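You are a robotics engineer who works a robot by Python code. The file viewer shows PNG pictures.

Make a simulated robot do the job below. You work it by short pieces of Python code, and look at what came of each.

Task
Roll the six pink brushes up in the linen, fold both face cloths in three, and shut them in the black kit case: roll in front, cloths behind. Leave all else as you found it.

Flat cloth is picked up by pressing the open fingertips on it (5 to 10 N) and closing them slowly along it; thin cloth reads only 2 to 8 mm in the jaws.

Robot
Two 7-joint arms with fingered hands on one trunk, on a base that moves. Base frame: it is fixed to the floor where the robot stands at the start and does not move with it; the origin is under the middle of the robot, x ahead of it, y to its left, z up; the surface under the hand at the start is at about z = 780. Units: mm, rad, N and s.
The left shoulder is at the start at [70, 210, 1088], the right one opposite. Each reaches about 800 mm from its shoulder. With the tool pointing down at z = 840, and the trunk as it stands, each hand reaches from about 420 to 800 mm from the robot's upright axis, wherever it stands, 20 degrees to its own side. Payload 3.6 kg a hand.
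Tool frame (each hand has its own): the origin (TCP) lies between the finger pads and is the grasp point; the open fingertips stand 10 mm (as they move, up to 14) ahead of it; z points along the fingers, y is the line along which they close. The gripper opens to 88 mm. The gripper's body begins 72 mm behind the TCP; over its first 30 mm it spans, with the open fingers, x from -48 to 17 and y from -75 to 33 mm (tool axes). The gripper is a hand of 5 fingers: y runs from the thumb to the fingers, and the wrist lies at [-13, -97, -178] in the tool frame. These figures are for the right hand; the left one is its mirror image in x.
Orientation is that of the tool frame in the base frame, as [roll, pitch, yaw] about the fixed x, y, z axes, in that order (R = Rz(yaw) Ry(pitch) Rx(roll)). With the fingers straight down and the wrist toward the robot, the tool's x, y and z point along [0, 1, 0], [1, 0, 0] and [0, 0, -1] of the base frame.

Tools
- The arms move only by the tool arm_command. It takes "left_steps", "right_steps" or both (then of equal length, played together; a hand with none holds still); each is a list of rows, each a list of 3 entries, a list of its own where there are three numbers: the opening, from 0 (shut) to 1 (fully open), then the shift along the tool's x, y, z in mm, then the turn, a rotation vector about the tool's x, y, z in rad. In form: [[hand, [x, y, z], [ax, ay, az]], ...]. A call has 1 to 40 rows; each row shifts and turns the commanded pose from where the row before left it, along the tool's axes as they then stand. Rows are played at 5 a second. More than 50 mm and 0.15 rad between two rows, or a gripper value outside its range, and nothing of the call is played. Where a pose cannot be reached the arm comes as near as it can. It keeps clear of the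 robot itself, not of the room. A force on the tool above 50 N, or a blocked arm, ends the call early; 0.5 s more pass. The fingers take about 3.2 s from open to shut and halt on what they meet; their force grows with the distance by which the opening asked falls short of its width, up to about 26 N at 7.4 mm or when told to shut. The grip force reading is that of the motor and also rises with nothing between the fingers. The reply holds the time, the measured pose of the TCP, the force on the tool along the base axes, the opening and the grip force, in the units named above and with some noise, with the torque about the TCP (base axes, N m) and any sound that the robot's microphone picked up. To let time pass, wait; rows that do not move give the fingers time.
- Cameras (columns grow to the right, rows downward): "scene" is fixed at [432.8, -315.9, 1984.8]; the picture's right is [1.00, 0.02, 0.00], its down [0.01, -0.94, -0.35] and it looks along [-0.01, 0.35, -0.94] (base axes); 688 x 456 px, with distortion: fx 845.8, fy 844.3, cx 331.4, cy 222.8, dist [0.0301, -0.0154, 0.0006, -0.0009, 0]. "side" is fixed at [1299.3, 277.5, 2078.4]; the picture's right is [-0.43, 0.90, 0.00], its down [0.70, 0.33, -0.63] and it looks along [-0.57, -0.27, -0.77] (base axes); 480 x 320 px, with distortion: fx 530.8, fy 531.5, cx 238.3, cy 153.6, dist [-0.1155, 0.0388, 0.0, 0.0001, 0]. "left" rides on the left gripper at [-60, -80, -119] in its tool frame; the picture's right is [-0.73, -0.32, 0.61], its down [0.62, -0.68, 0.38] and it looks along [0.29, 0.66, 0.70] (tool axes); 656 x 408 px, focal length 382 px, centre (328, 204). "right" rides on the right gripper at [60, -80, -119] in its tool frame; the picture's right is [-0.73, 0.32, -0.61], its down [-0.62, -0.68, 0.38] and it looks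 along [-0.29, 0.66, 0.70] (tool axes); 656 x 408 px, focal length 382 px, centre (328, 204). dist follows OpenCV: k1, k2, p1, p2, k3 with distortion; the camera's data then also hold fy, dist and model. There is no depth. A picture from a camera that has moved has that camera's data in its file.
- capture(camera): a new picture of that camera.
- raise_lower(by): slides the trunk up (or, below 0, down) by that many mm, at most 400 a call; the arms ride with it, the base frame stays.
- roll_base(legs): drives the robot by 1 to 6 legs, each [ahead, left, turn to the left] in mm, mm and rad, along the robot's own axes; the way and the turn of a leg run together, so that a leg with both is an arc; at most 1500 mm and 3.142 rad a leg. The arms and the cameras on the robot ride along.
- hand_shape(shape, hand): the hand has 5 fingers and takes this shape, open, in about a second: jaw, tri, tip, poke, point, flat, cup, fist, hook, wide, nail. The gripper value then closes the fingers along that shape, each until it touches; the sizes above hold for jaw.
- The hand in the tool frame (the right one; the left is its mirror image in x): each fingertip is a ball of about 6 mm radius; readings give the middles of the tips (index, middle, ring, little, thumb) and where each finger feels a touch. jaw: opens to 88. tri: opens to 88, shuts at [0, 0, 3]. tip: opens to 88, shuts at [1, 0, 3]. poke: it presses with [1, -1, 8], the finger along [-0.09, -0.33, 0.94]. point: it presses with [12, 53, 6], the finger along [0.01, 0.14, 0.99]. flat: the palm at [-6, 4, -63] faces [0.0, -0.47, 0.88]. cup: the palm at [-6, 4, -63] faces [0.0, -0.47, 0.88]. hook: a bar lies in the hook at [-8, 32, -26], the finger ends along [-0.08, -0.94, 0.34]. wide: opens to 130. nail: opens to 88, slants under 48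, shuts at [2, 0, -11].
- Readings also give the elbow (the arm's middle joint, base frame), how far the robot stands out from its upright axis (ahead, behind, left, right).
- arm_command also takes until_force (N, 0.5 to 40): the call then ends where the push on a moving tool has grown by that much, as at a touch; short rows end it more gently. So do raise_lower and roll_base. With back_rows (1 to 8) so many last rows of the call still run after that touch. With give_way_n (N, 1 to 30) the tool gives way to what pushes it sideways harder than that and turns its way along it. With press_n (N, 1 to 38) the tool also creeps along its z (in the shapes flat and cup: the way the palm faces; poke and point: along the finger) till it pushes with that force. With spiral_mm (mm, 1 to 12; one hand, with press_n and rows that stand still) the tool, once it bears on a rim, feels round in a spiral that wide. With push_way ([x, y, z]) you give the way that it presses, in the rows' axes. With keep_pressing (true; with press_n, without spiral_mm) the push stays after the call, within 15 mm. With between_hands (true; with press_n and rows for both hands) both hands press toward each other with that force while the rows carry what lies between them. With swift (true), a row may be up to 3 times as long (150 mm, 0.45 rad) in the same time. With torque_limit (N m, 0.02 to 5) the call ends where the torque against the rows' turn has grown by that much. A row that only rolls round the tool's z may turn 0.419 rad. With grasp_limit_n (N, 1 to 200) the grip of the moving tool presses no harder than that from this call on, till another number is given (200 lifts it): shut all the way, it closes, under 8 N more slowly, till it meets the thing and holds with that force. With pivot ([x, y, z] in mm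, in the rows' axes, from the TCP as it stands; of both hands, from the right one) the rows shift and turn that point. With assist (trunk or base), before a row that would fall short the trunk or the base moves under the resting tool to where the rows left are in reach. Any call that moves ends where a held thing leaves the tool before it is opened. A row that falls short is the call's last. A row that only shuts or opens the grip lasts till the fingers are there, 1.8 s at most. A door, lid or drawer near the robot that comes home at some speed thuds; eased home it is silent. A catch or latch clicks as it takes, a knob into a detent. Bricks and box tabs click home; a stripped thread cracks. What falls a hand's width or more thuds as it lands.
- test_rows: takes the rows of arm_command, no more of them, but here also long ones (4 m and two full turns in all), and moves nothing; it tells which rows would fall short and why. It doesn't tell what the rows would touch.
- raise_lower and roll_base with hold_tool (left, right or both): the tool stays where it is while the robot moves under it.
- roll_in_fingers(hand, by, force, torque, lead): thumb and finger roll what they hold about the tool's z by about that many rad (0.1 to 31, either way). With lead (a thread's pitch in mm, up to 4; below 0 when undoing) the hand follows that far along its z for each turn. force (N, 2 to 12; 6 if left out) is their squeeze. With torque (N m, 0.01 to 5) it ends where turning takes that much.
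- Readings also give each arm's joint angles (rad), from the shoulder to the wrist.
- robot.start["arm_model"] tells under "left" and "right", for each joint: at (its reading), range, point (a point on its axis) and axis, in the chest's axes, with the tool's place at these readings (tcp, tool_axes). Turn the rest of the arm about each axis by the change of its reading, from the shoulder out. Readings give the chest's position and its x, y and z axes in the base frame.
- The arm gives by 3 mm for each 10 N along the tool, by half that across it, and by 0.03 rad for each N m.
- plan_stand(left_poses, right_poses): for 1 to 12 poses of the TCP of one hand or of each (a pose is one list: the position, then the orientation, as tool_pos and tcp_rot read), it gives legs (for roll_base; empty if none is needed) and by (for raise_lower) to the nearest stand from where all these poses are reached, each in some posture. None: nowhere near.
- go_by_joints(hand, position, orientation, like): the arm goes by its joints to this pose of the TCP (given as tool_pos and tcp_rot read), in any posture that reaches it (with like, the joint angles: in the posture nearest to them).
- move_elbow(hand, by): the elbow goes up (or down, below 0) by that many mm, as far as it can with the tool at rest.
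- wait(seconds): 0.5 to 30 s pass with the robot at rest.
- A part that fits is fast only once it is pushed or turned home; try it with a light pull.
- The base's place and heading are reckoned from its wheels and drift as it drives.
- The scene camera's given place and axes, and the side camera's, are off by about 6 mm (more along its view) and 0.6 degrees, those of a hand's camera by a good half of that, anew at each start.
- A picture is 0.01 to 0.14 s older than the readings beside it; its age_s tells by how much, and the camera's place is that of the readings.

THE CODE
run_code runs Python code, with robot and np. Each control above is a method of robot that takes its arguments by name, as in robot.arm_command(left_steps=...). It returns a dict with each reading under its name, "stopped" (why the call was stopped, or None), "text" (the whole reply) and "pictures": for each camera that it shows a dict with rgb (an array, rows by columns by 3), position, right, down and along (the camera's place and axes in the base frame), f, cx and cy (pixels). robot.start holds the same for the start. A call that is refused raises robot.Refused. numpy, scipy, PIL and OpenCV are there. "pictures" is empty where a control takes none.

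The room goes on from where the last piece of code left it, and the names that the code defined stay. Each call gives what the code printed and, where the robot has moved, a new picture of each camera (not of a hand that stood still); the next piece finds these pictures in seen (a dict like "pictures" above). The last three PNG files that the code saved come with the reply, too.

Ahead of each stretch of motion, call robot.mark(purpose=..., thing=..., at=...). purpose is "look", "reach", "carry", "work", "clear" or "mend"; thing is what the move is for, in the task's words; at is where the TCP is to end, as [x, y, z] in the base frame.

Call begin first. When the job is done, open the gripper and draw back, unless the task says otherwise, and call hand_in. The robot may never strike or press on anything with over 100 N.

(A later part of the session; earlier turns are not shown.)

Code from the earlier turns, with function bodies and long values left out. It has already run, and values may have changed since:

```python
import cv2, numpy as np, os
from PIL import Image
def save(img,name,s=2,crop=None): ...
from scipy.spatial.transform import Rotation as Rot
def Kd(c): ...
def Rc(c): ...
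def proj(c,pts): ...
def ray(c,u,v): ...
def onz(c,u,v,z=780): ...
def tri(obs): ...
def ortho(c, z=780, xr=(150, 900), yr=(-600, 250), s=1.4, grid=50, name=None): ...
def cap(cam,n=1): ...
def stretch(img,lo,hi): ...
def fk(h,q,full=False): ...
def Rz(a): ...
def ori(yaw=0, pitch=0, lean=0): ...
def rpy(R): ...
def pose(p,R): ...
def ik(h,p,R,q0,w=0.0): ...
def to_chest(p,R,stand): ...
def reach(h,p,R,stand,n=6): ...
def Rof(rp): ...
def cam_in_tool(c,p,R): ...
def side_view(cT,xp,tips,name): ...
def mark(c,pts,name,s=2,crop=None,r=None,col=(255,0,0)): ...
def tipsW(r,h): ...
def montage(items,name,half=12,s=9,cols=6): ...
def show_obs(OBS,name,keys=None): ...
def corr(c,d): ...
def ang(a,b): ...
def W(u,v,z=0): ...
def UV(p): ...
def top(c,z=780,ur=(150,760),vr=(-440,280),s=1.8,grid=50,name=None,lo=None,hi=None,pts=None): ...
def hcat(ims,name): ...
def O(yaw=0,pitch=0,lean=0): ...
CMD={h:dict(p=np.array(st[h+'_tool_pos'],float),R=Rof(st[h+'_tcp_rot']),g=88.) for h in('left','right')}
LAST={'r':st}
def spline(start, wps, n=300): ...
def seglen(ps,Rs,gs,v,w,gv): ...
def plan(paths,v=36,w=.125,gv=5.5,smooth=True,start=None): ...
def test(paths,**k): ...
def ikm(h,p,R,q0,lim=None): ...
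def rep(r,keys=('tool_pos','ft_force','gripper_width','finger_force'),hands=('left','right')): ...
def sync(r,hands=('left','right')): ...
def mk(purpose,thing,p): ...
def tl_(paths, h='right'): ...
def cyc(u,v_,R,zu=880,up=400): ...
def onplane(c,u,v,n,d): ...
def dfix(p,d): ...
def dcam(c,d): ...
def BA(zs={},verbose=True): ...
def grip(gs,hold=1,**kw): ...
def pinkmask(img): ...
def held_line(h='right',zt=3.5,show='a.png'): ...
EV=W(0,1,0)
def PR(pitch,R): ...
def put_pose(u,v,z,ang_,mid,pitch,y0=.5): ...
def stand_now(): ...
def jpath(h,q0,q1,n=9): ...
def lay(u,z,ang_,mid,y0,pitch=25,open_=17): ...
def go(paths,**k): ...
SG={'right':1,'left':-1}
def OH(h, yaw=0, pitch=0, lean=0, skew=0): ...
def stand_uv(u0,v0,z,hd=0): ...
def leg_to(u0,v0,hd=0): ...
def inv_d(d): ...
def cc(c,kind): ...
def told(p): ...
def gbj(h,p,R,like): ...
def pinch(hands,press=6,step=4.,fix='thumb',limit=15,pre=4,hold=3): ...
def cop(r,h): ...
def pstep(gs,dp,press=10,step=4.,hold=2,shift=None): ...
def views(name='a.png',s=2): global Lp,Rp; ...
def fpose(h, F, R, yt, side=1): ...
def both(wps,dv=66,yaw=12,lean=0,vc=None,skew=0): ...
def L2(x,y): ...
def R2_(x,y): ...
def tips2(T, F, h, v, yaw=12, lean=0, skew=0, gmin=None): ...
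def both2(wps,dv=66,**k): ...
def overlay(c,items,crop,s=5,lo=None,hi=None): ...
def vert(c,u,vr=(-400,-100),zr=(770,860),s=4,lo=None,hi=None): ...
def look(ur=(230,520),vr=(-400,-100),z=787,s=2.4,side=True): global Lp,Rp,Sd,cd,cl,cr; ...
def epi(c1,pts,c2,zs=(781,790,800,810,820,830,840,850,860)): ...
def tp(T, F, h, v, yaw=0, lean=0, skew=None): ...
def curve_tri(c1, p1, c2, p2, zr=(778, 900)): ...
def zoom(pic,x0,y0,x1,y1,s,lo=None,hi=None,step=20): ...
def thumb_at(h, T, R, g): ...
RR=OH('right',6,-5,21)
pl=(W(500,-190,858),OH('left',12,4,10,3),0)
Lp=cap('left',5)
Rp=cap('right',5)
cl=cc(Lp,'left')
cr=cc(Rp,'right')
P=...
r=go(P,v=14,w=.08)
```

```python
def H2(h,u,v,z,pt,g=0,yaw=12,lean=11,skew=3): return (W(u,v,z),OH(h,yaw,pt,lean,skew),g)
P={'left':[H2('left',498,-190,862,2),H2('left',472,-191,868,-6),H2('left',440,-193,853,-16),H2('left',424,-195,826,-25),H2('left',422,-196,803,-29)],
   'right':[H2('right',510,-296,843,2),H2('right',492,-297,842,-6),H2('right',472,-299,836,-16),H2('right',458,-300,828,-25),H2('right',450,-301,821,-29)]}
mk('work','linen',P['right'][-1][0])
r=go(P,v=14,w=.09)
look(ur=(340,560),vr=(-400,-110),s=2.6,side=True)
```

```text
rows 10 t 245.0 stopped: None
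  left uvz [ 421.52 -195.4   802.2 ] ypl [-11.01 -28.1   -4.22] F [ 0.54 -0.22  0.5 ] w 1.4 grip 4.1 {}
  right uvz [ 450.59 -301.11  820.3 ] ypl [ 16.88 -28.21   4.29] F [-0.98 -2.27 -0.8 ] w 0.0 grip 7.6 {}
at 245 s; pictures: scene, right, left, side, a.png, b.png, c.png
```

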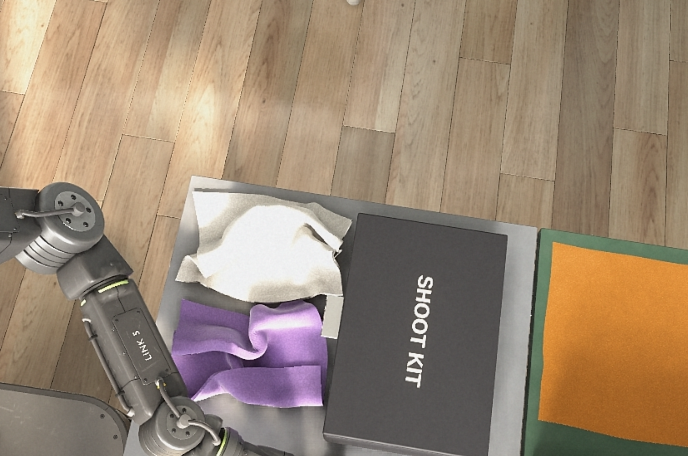

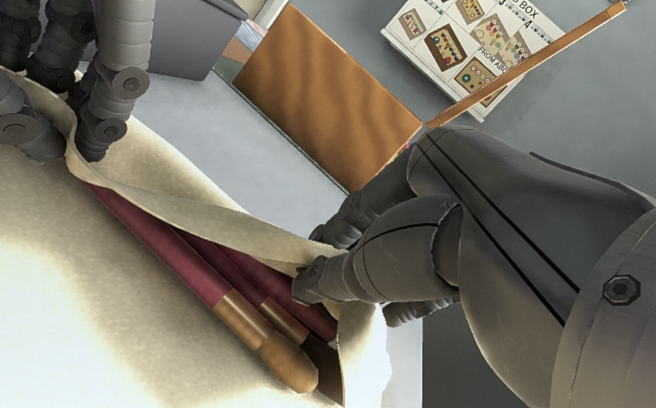

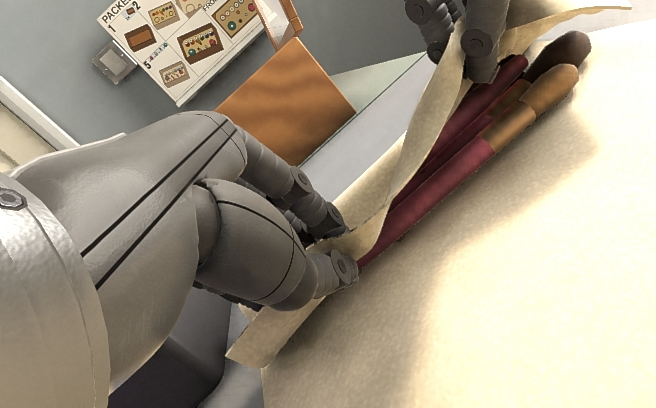

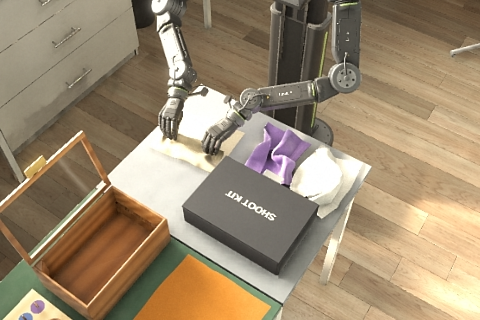

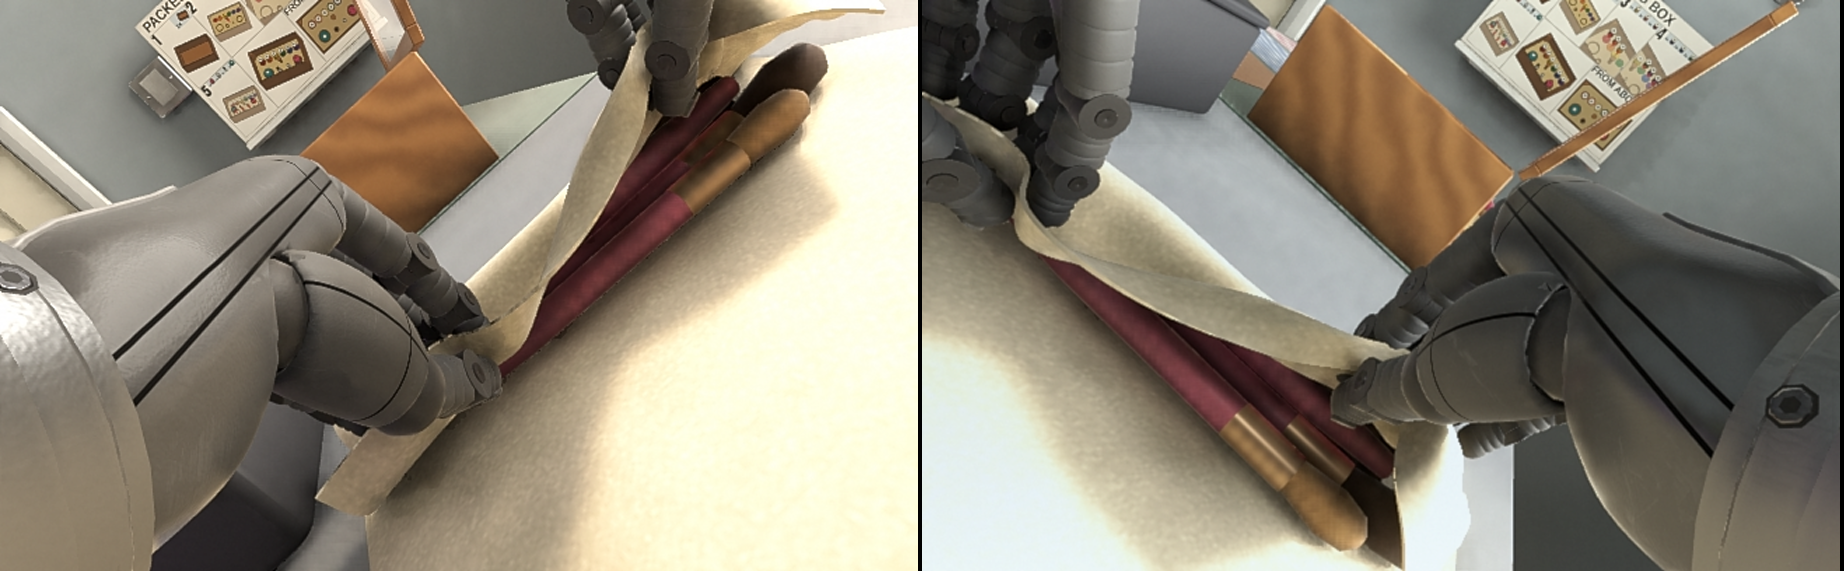

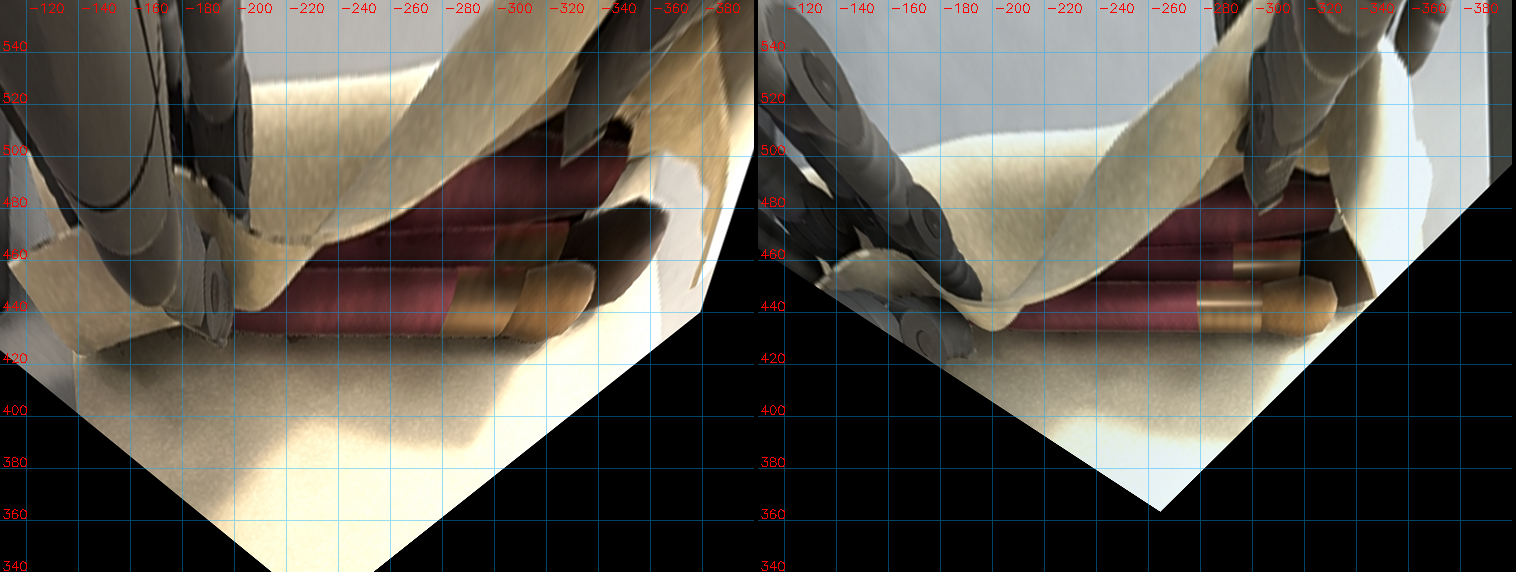

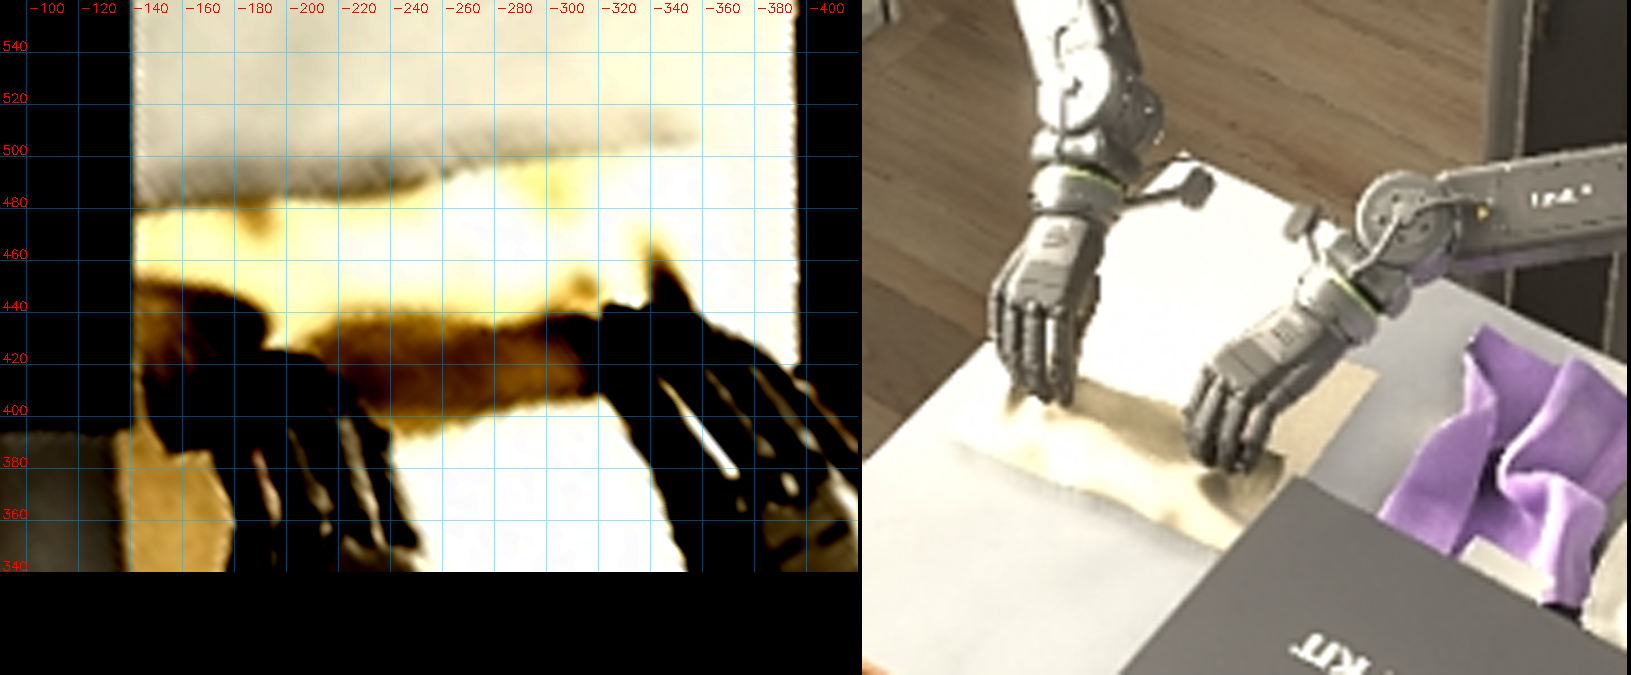

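```python
def TF(h,T,F,v,yaw=10,lean=11,skew=4):
    # thumb tip T=(u,z), fingertips F=(u,z); v = the hand's middle
    T=np.array(T,float);F=np.array(F,float);d=F-T;L=np.linalg.norm(d)/np.cos(np.radians(yaw));pt=np.degrees(np.arctan2(-d[1],d[0]))
    R=OH(h,yaw,pt,lean,skew);m=(T+F)/2
    return W(m[0],v,m[1])-R@np.array([-SG[h]*1.,0,2.8]),R,float(np.clip(L-12,0,88))
P={'left':[TF('left',(405,794),(428,804),-197,12),TF('left',(390,792.5),(426,804),-197,12),TF('left',(385,796),(430,815),-198,12),TF('left',(398,818),(488,838),-202)],
   'right':[TF('right',(430,809),(455,822),-301,12),TF('right',(403,799),(441,819),-301,12),TF('right',(392,798),(433,817),-301,12),TF('right',(404,818),(494,838),-300)]}
mk('clear','linen',P['right'][-1][0])
r=go(P,v=16,w=.09,gv=6)
look(ur=(340,560),vr=(-400,-110),s=2.6,side=True)
for h in('left','right'): print(np.round([UV(x) for x in tipsW(r,h)],1))
```

```text
rows 16 t 249.6 stopped: None
  left uvz [ 442.58 -201.22  829.6 ] ypl [ -6.27 -12.32  -8.92] F [-0.34 -0.45  0.2 ] w 78.0 grip 0.0 {}
  right uvz [ 448.97 -299.02  829.7 ] ypl [ 14.37 -12.27   8.62] F [-1.24 -1.9  -0.7 ] w 79.8 grip 0.0 {}
[[ 486.8 -211.2  836.6]
 [ 489.7 -196.4  835.1]
 [ 491.4 -183.8  835.5]
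 [ 489.7 -168.7  848.4]
 [ 396.5 -196.3  816.8]]
[[ 492.2 -281.9  837.2]
 [ 496.6 -295.6  834.7]
 [ 499.9 -310.1  836.2]
 [ 497.3 -323.8  847.9]
 [ 404.8 -310.6  817.1]]
at 250 s; pictures: scene, right, left, side, a.png, b.png, c.png
```

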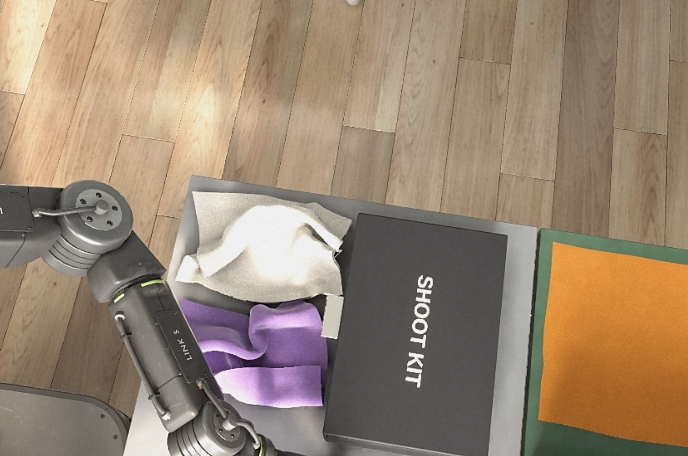

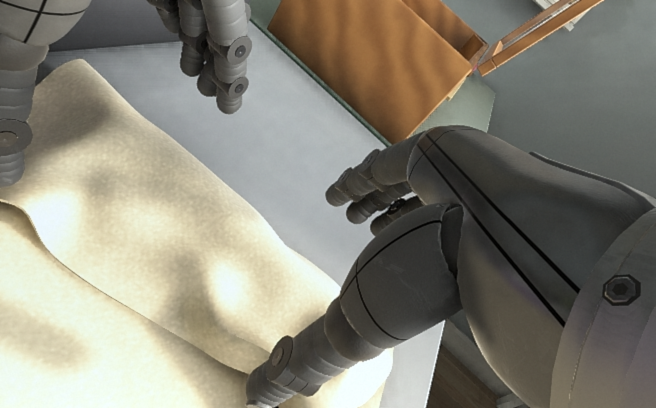

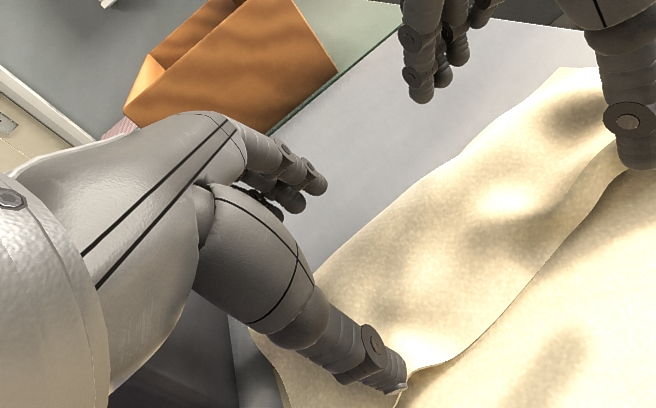

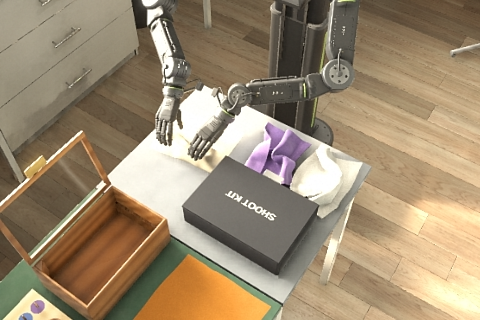

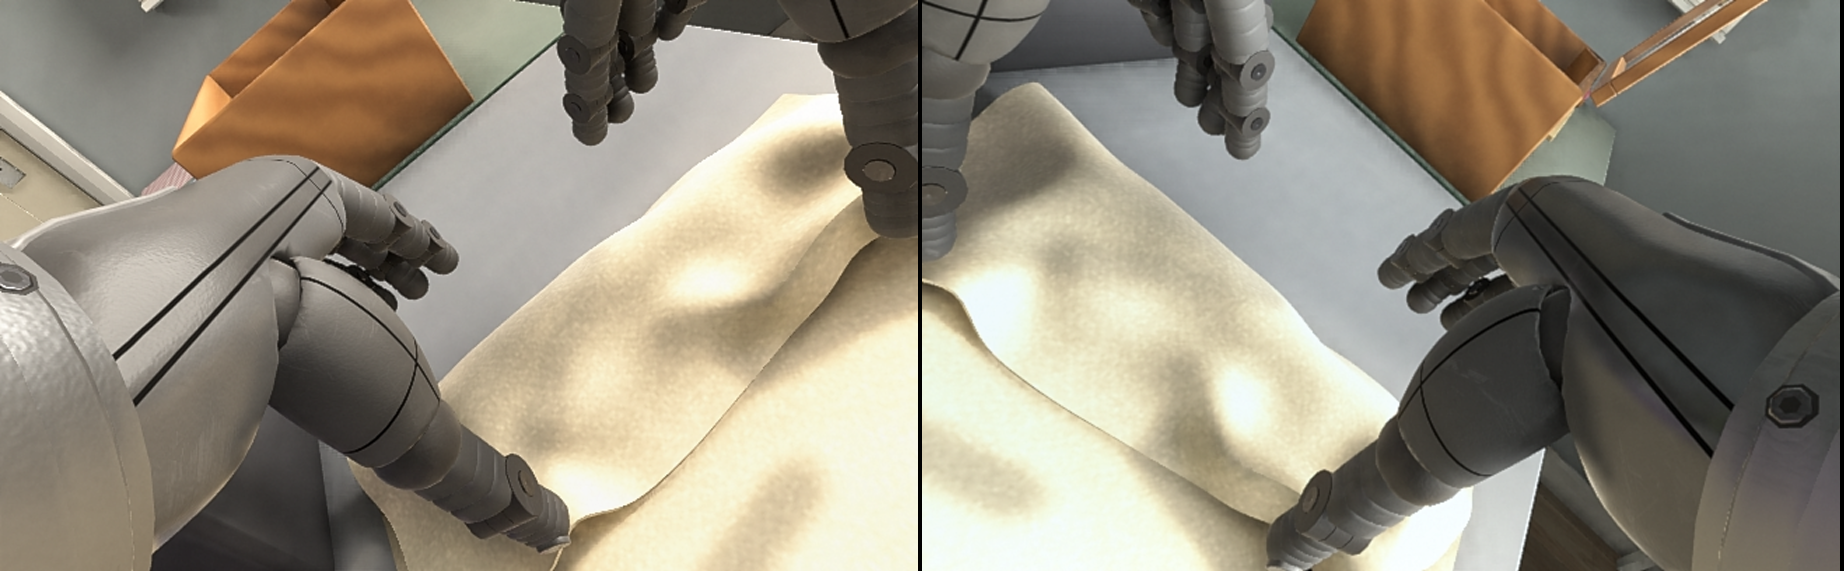

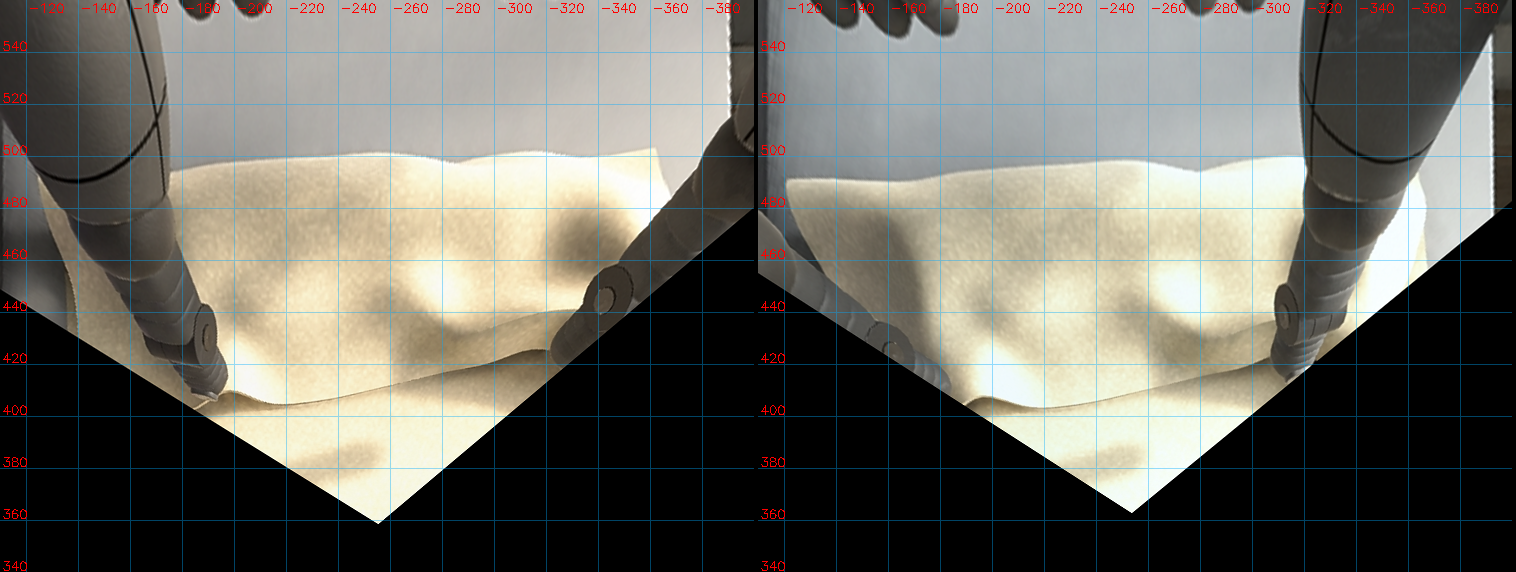

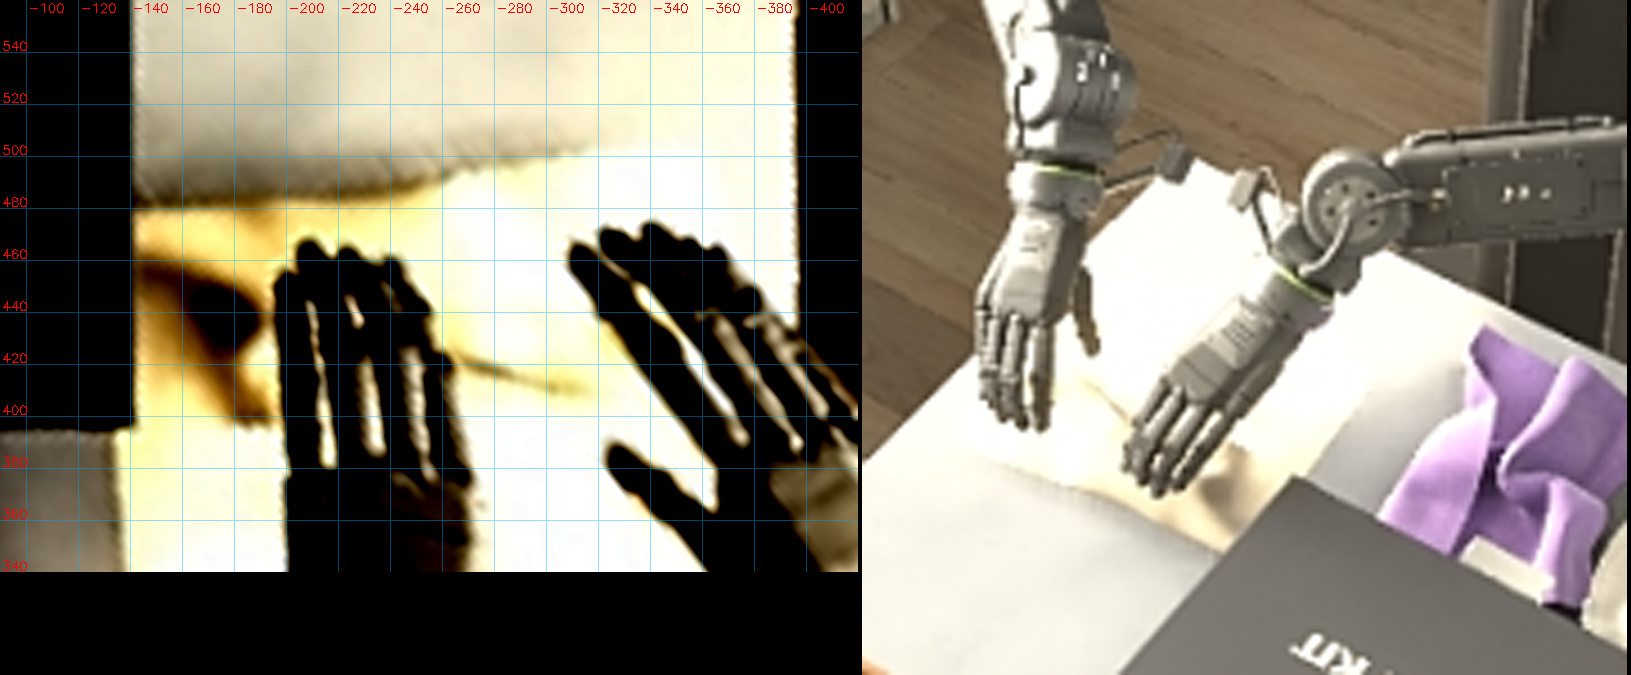

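```python
vL,vR=-203,-293
P={'left':[TF('left',(416,806),(496,812),vL),TF('left',(421,791.5),(494,791.5),vL),TF('left',(429,791),(493,791),vL),TF('left',(438,791),(492,791),vL)],
   'right':[TF('right',(422,807),(511,812),vR),TF('right',(423,791.5),(510,791.5),vR),TF('right',(437,791),(508,791),vR),TF('right',(451,791),(506,791),vR)]}
mk('work','linen',P['right'][-1][0])
r=go(P,v=11,w=.08,gv=3.5,grasp_limit_n=7)
look(ur=(340,560),vr=(-400,-110),s=2.6,side=True)
for h in('left','right'): print(np.round([UV(x) for x in tipsW(r,h)],1))
```

```text
rows 15 t 253.5 stopped: None
  left uvz [ 464.65 -202.14  793.3 ] ypl [ -5.97   0.09 -10.89] F [-0.49 -0.78  2.7 ] w 43.9 grip 5.5 {'left_touch': [[-6.3, 27.4, 4.7], [10.3, 24.8, 5.8], None, None, [-0.1, -23.4, 4.3]]}
  right uvz [ 479.23 -292.38  793.7 ] ypl [14.21 -0.02 10.83] F [-1.52 -1.33 -0.2 ] w 44.6 grip 4.5 {'right_touch': [[5.4, 25.3, 5.0], [-9.2, 23.7, 4.2], [-23.4, 22.0, 0.1], None, [-0.3, -24.1, 2.8]]}
[[ 493.9 -210.5  790. ]
 [ 491.9 -196.6  788.5]
 [ 490.6 -182.4  788.3]
 [ 492.8 -167.3  796.7]
 [ 436.1 -200.5  789.6]]
[[ 507.3 -279.7  791.1]
 [ 510.1 -293.4  788.3]
 [ 511.2 -307.4  789.7]
 [ 512.9 -322.4  796.9]
 [ 451.2 -299.7  790.8]]
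at 254 s; pictures: scene, right, left, side, a.png, b.png, c.png
```

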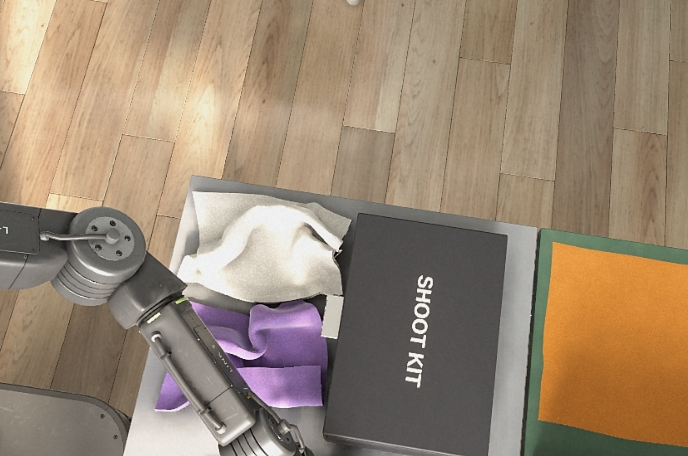

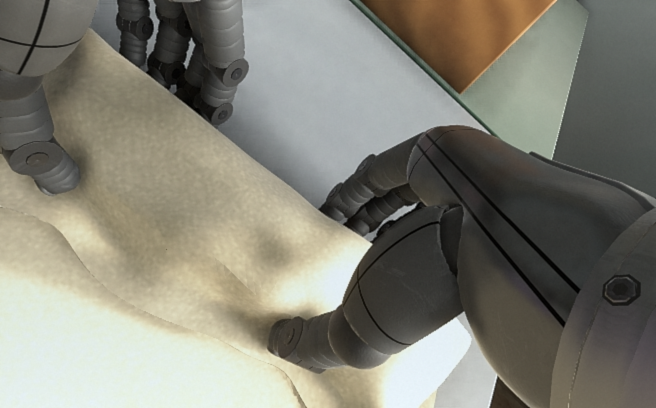

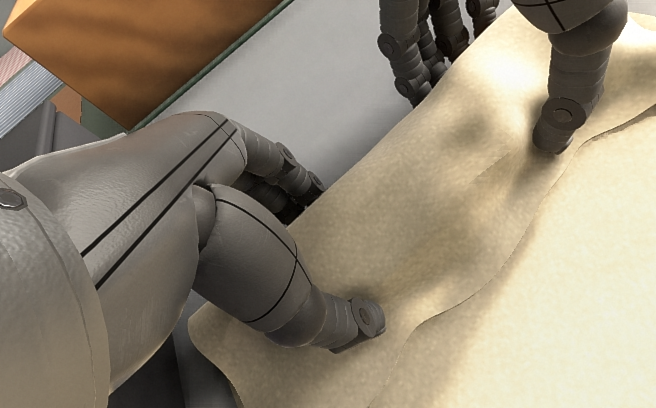

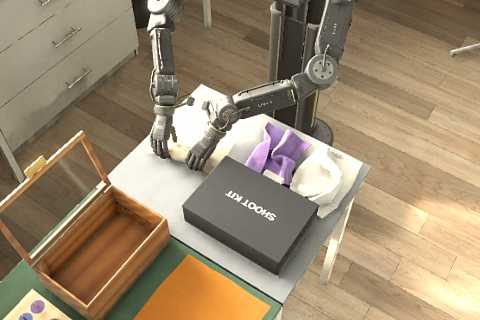

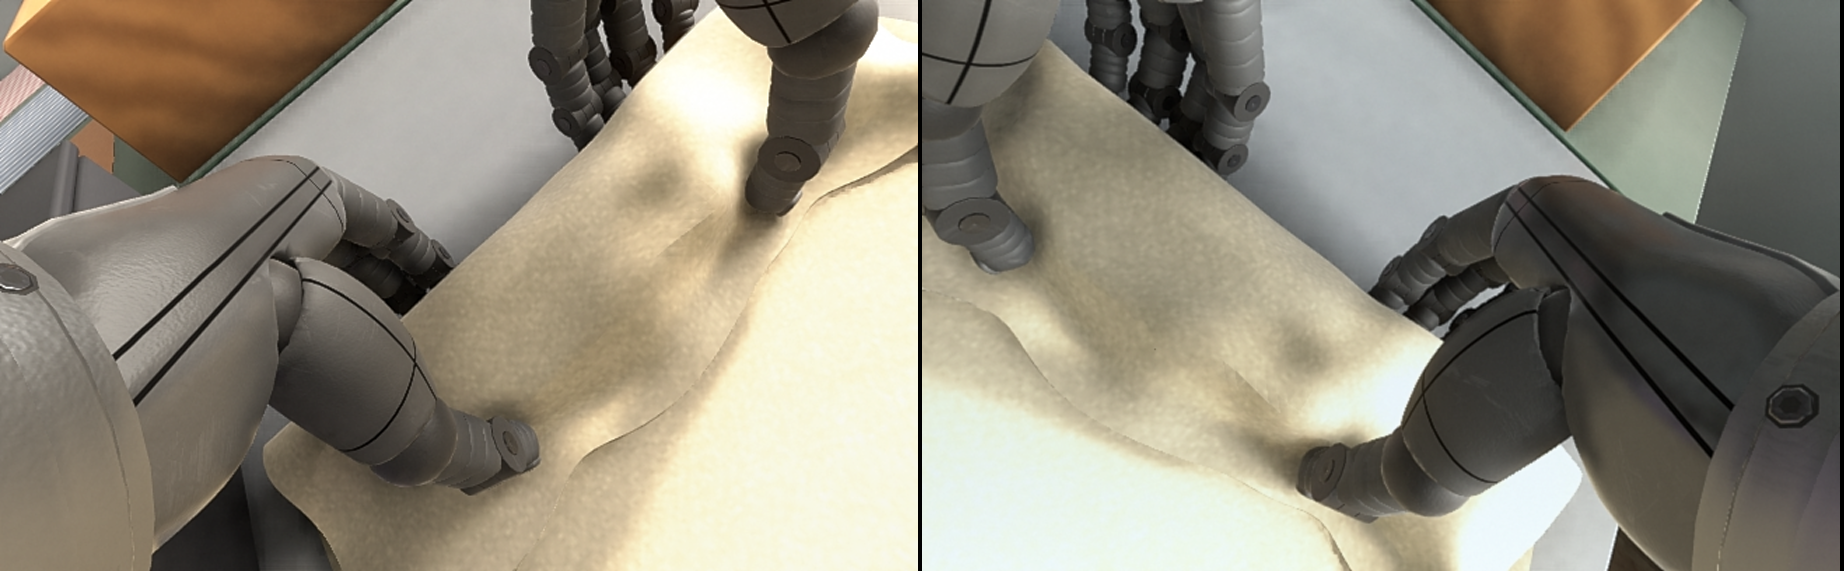

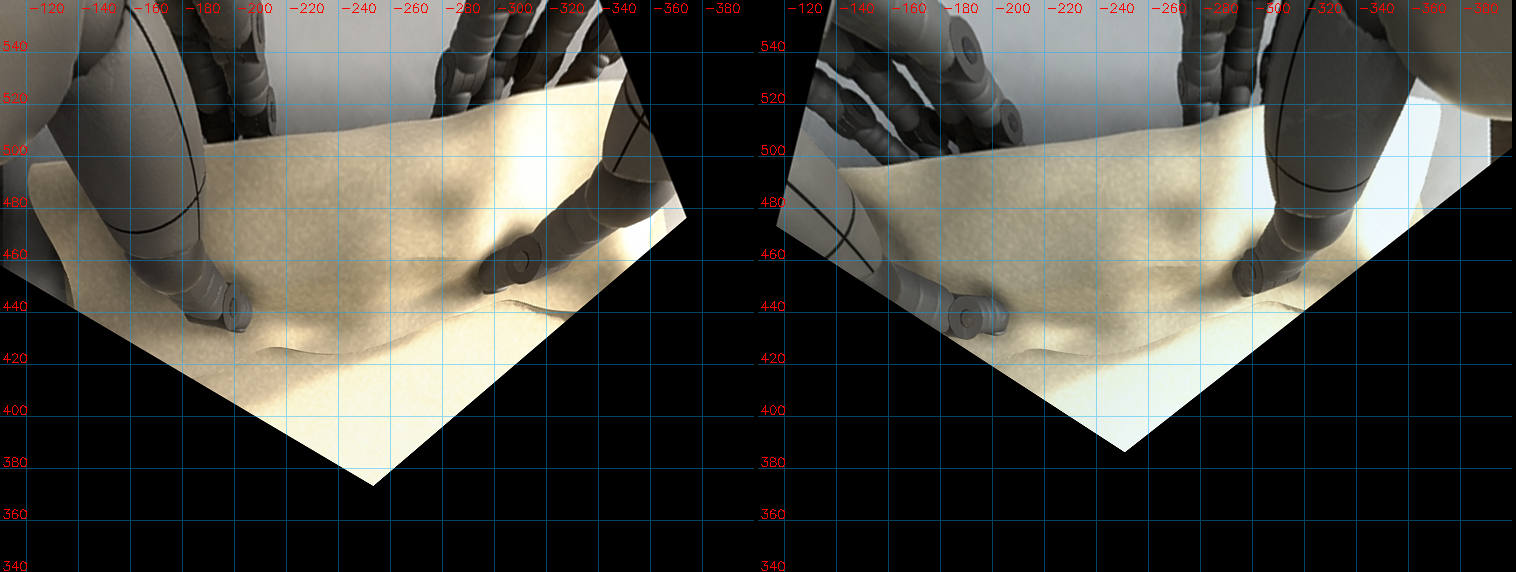

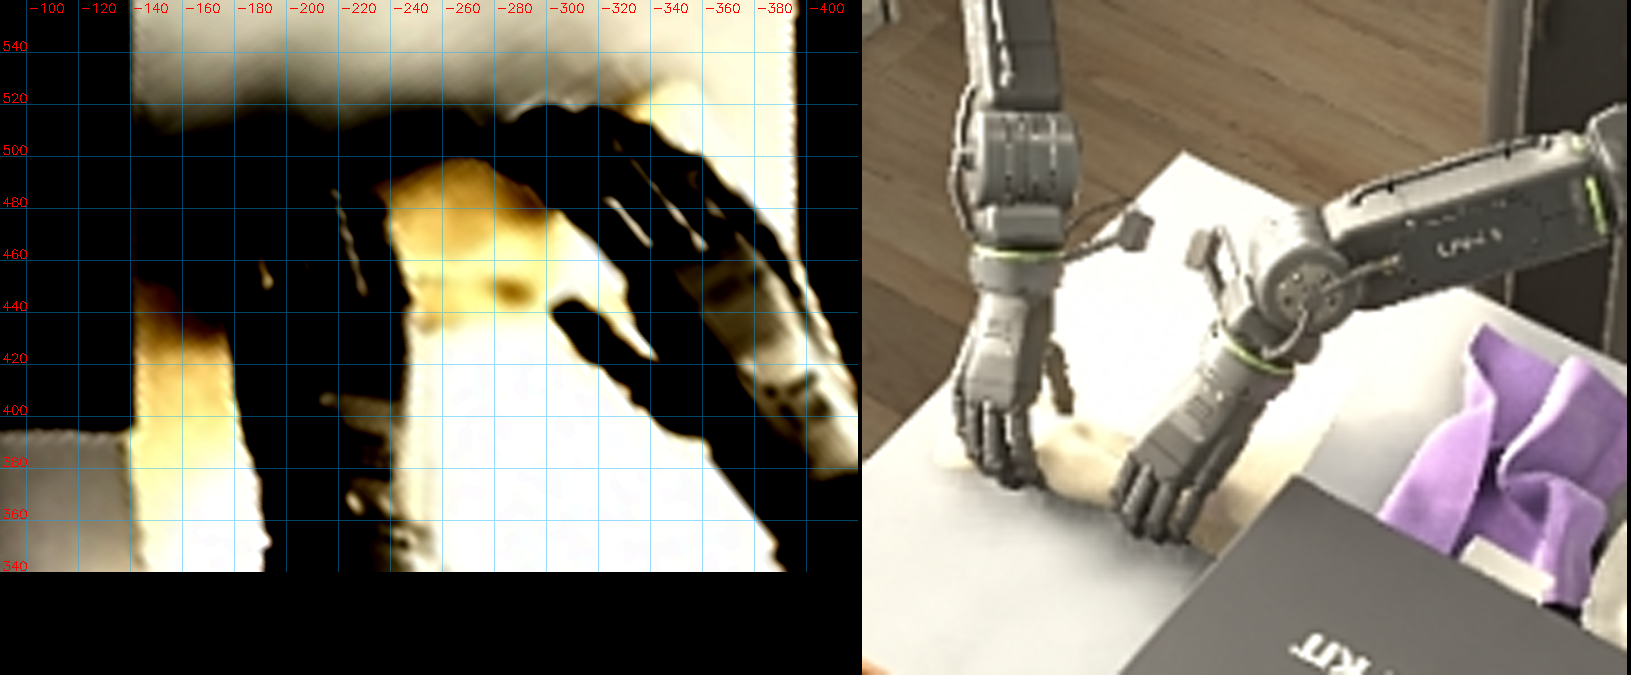

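```python
def rot_about(h,pt,axis_skew,deg,shift=(0,0,0),g=None,start=None):
    s=start or CMD[h];a=Rz(np.radians(axis_skew))@EV;Q=Rot.from_rotvec(a*np.radians(deg)).as_matrix()
    return pt+Q@(s['p']-pt)+W(*shift),Q@s['R'],s['g'] if g is None else g
def clear(p,R,h):
    sx=1 if h=='right' else -1
    pts={'wrist':[-13*sx,-97,-178],'cam':[60*sx,-80,-119],'bodyA':[-48*sx,-75,-72],'bodyB':[-48*sx,-75,-102],'thumbbase':[0,-57,-50]}
    return {k:UV(p+R@np.array(x,float)).round(0) for k,x in pts.items()}
r=LAST['r'];sync(r)
print(CMD['left']['g'],CMD['right']['g'])
P={}
for h in('left','right'):
    T=tipsW(r,h)[4]
    P[h]=[rot_about(h,T,8,d,(0,0,dz),g=g) for d,dz,g in((-6,.3,38),(-18,.8,36),(-32,1.2,36),(-47,1.5,36))]
    print(h,UV(P[h][-1][0]),clear(*P[h][-1][:2],h))
print(test(P,v=12,w=.07))
```

```text
42.83303704183023 43.848463653715974
left [ 453.15 -203.76  814.17] {'wrist': array([ 263., -161.,  871.]), 'cam': array([ 304., -241.,  839.]), 'bodyA': array([ 359., -139.,  814.]), 'bodyB': array([ 337., -137.,  835.]), 'thumbbase': array([ 379., -191.,  809.])}
right [ 468.06 -293.95  815.35] {'wrist': array([ 289., -376.,  866.]), 'cam': array([ 315., -287.,  842.]), 'bodyA': array([ 387., -374.,  808.]), 'bodyB': array([ 367., -383.,  828.]), 'thumbbase': array([ 397., -320.,  808.])}
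every row is in reach
left fingertips at the last pose, as now bent (base frame): [[440.0, -280.0, 832.0], [442.0, -266.0, 831.0], [443.0, -252.0, 831.0], [440.0, -237.0, 840.0], [402.0, -262.0, 791.0]]
right fingertips at the last pose, as now bent (base frame): [[442.0, -350.0, 834.0], [445.0, -363.0, 833.0], [444.0, -378.0, 833.0], [438.0, -393.0, 838.0], [403.0, -361.0, 792.0]]
at 254 s; pictures: scene, side
```

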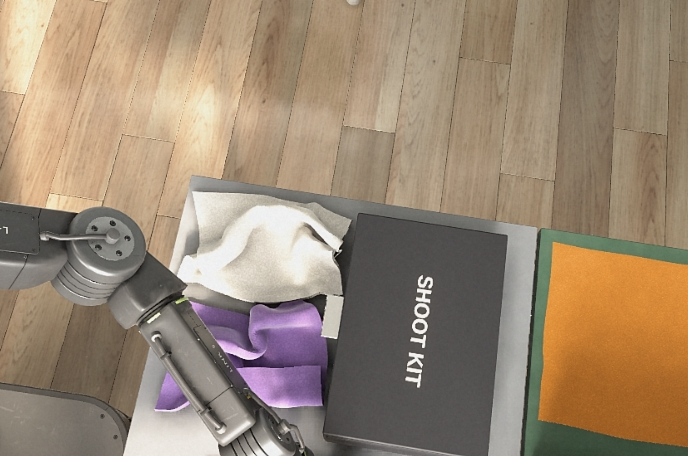

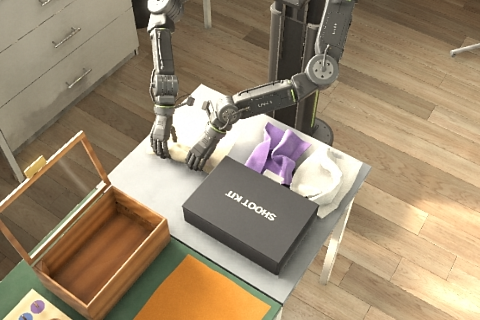

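```python
mk('work','linen',P['right'][-1][0])
r=go(P,v=12,w=.07,grasp_limit_n=7)
look(ur=(340,560),vr=(-400,-110),s=2.6,side=True)
Image.fromarray(np.vstack([vert(cl,450,s=3.6),vert(cr,450,s=3.6)])).save('b.png')
for h in('left','right'): print(np.round([UV(x) for x in tipsW(r,h)],1))
```

```text
rows 12 t 256.5 stopped: stopped in row 11 (right hand): the held thing left the tool; the commanded pose is now the measured one
  left uvz [ 454.99 -203.15  811.4 ] ypl [-10.76 -40.3    1.58] F [0.98 0.24 0.6 ] w 35.6 grip 0.1 {}
  right uvz [ 470.87 -292.59  813.4 ] ypl [ 16.05 -42.01   5.63] F [-0.37 -2.99 -1.4 ] w 35.2 grip 0.0 {}
   {'stopped in row 11 (right hand)': 'the held thing left the tool; the commanded pose is now the measured one'}
Traceback (most recent call last):
  File "code111", line 2, in <module>
    r=go(P,v=12,w=.07,grasp_limit_n=7)
  File "code42", line 6, in go
    raise RuntimeError(r['stopped'])
RuntimeError: stopped in row 11 (right hand): the held thing left the tool; the commanded pose is now the measured one
at 257 s; pictures: scene, right, left, side
```

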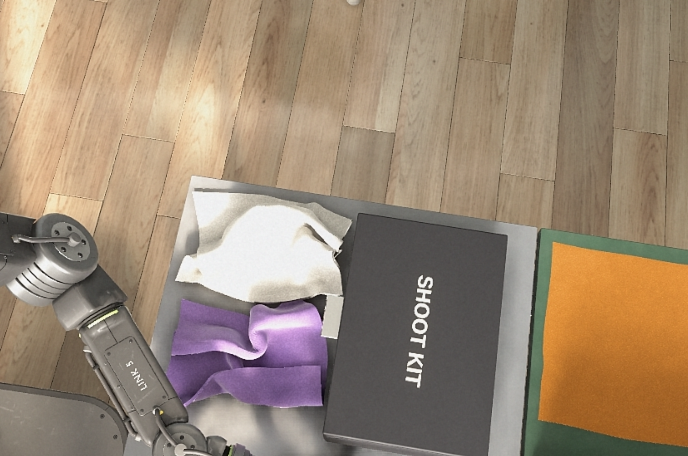

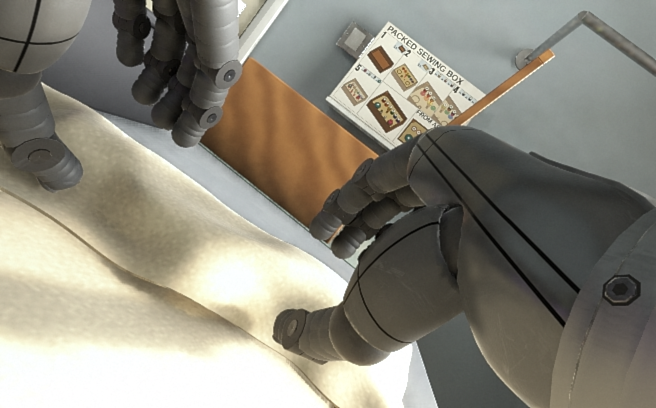

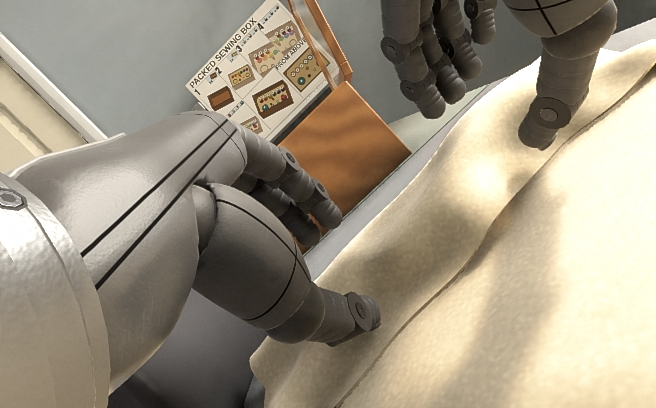

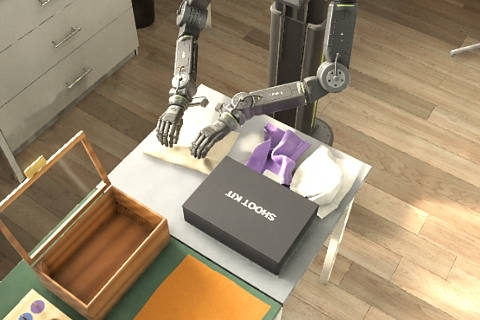

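```python
r=LAST['r'];sync(r)
look(ur=(360,580),vr=(-400,-110),s=2.6,side=True)
Image.fromarray(np.vstack([vert(cl,450,s=3.6),vert(cr,450,s=3.6)])).save('b.png')
for h in('left','right'): print(np.round([UV(x) for x in tipsW(r,h)],1))
print(UV(cl['position']),UV(cr['position']))
```

```text
[[ 473.5 -211.3  825.3]
 [ 476.5 -197.7  824.6]
 [ 476.7 -183.5  828.3]
 [ 473.5 -169.3  836.3]
 [ 438.3 -199.6  792.7]]
[[ 488.8 -281.5  826.7]
 [ 493.9 -295.2  825.4]
 [ 495.8 -309.2  828.4]
 [ 495.4 -323.9  836. ]
 [ 455.1 -296.2  795.6]]
[ 303.19 -236.36  848.99] [ 316.8  -286.83  854.7 ]
at 257 s; pictures: a.png, c.png, b.png
```

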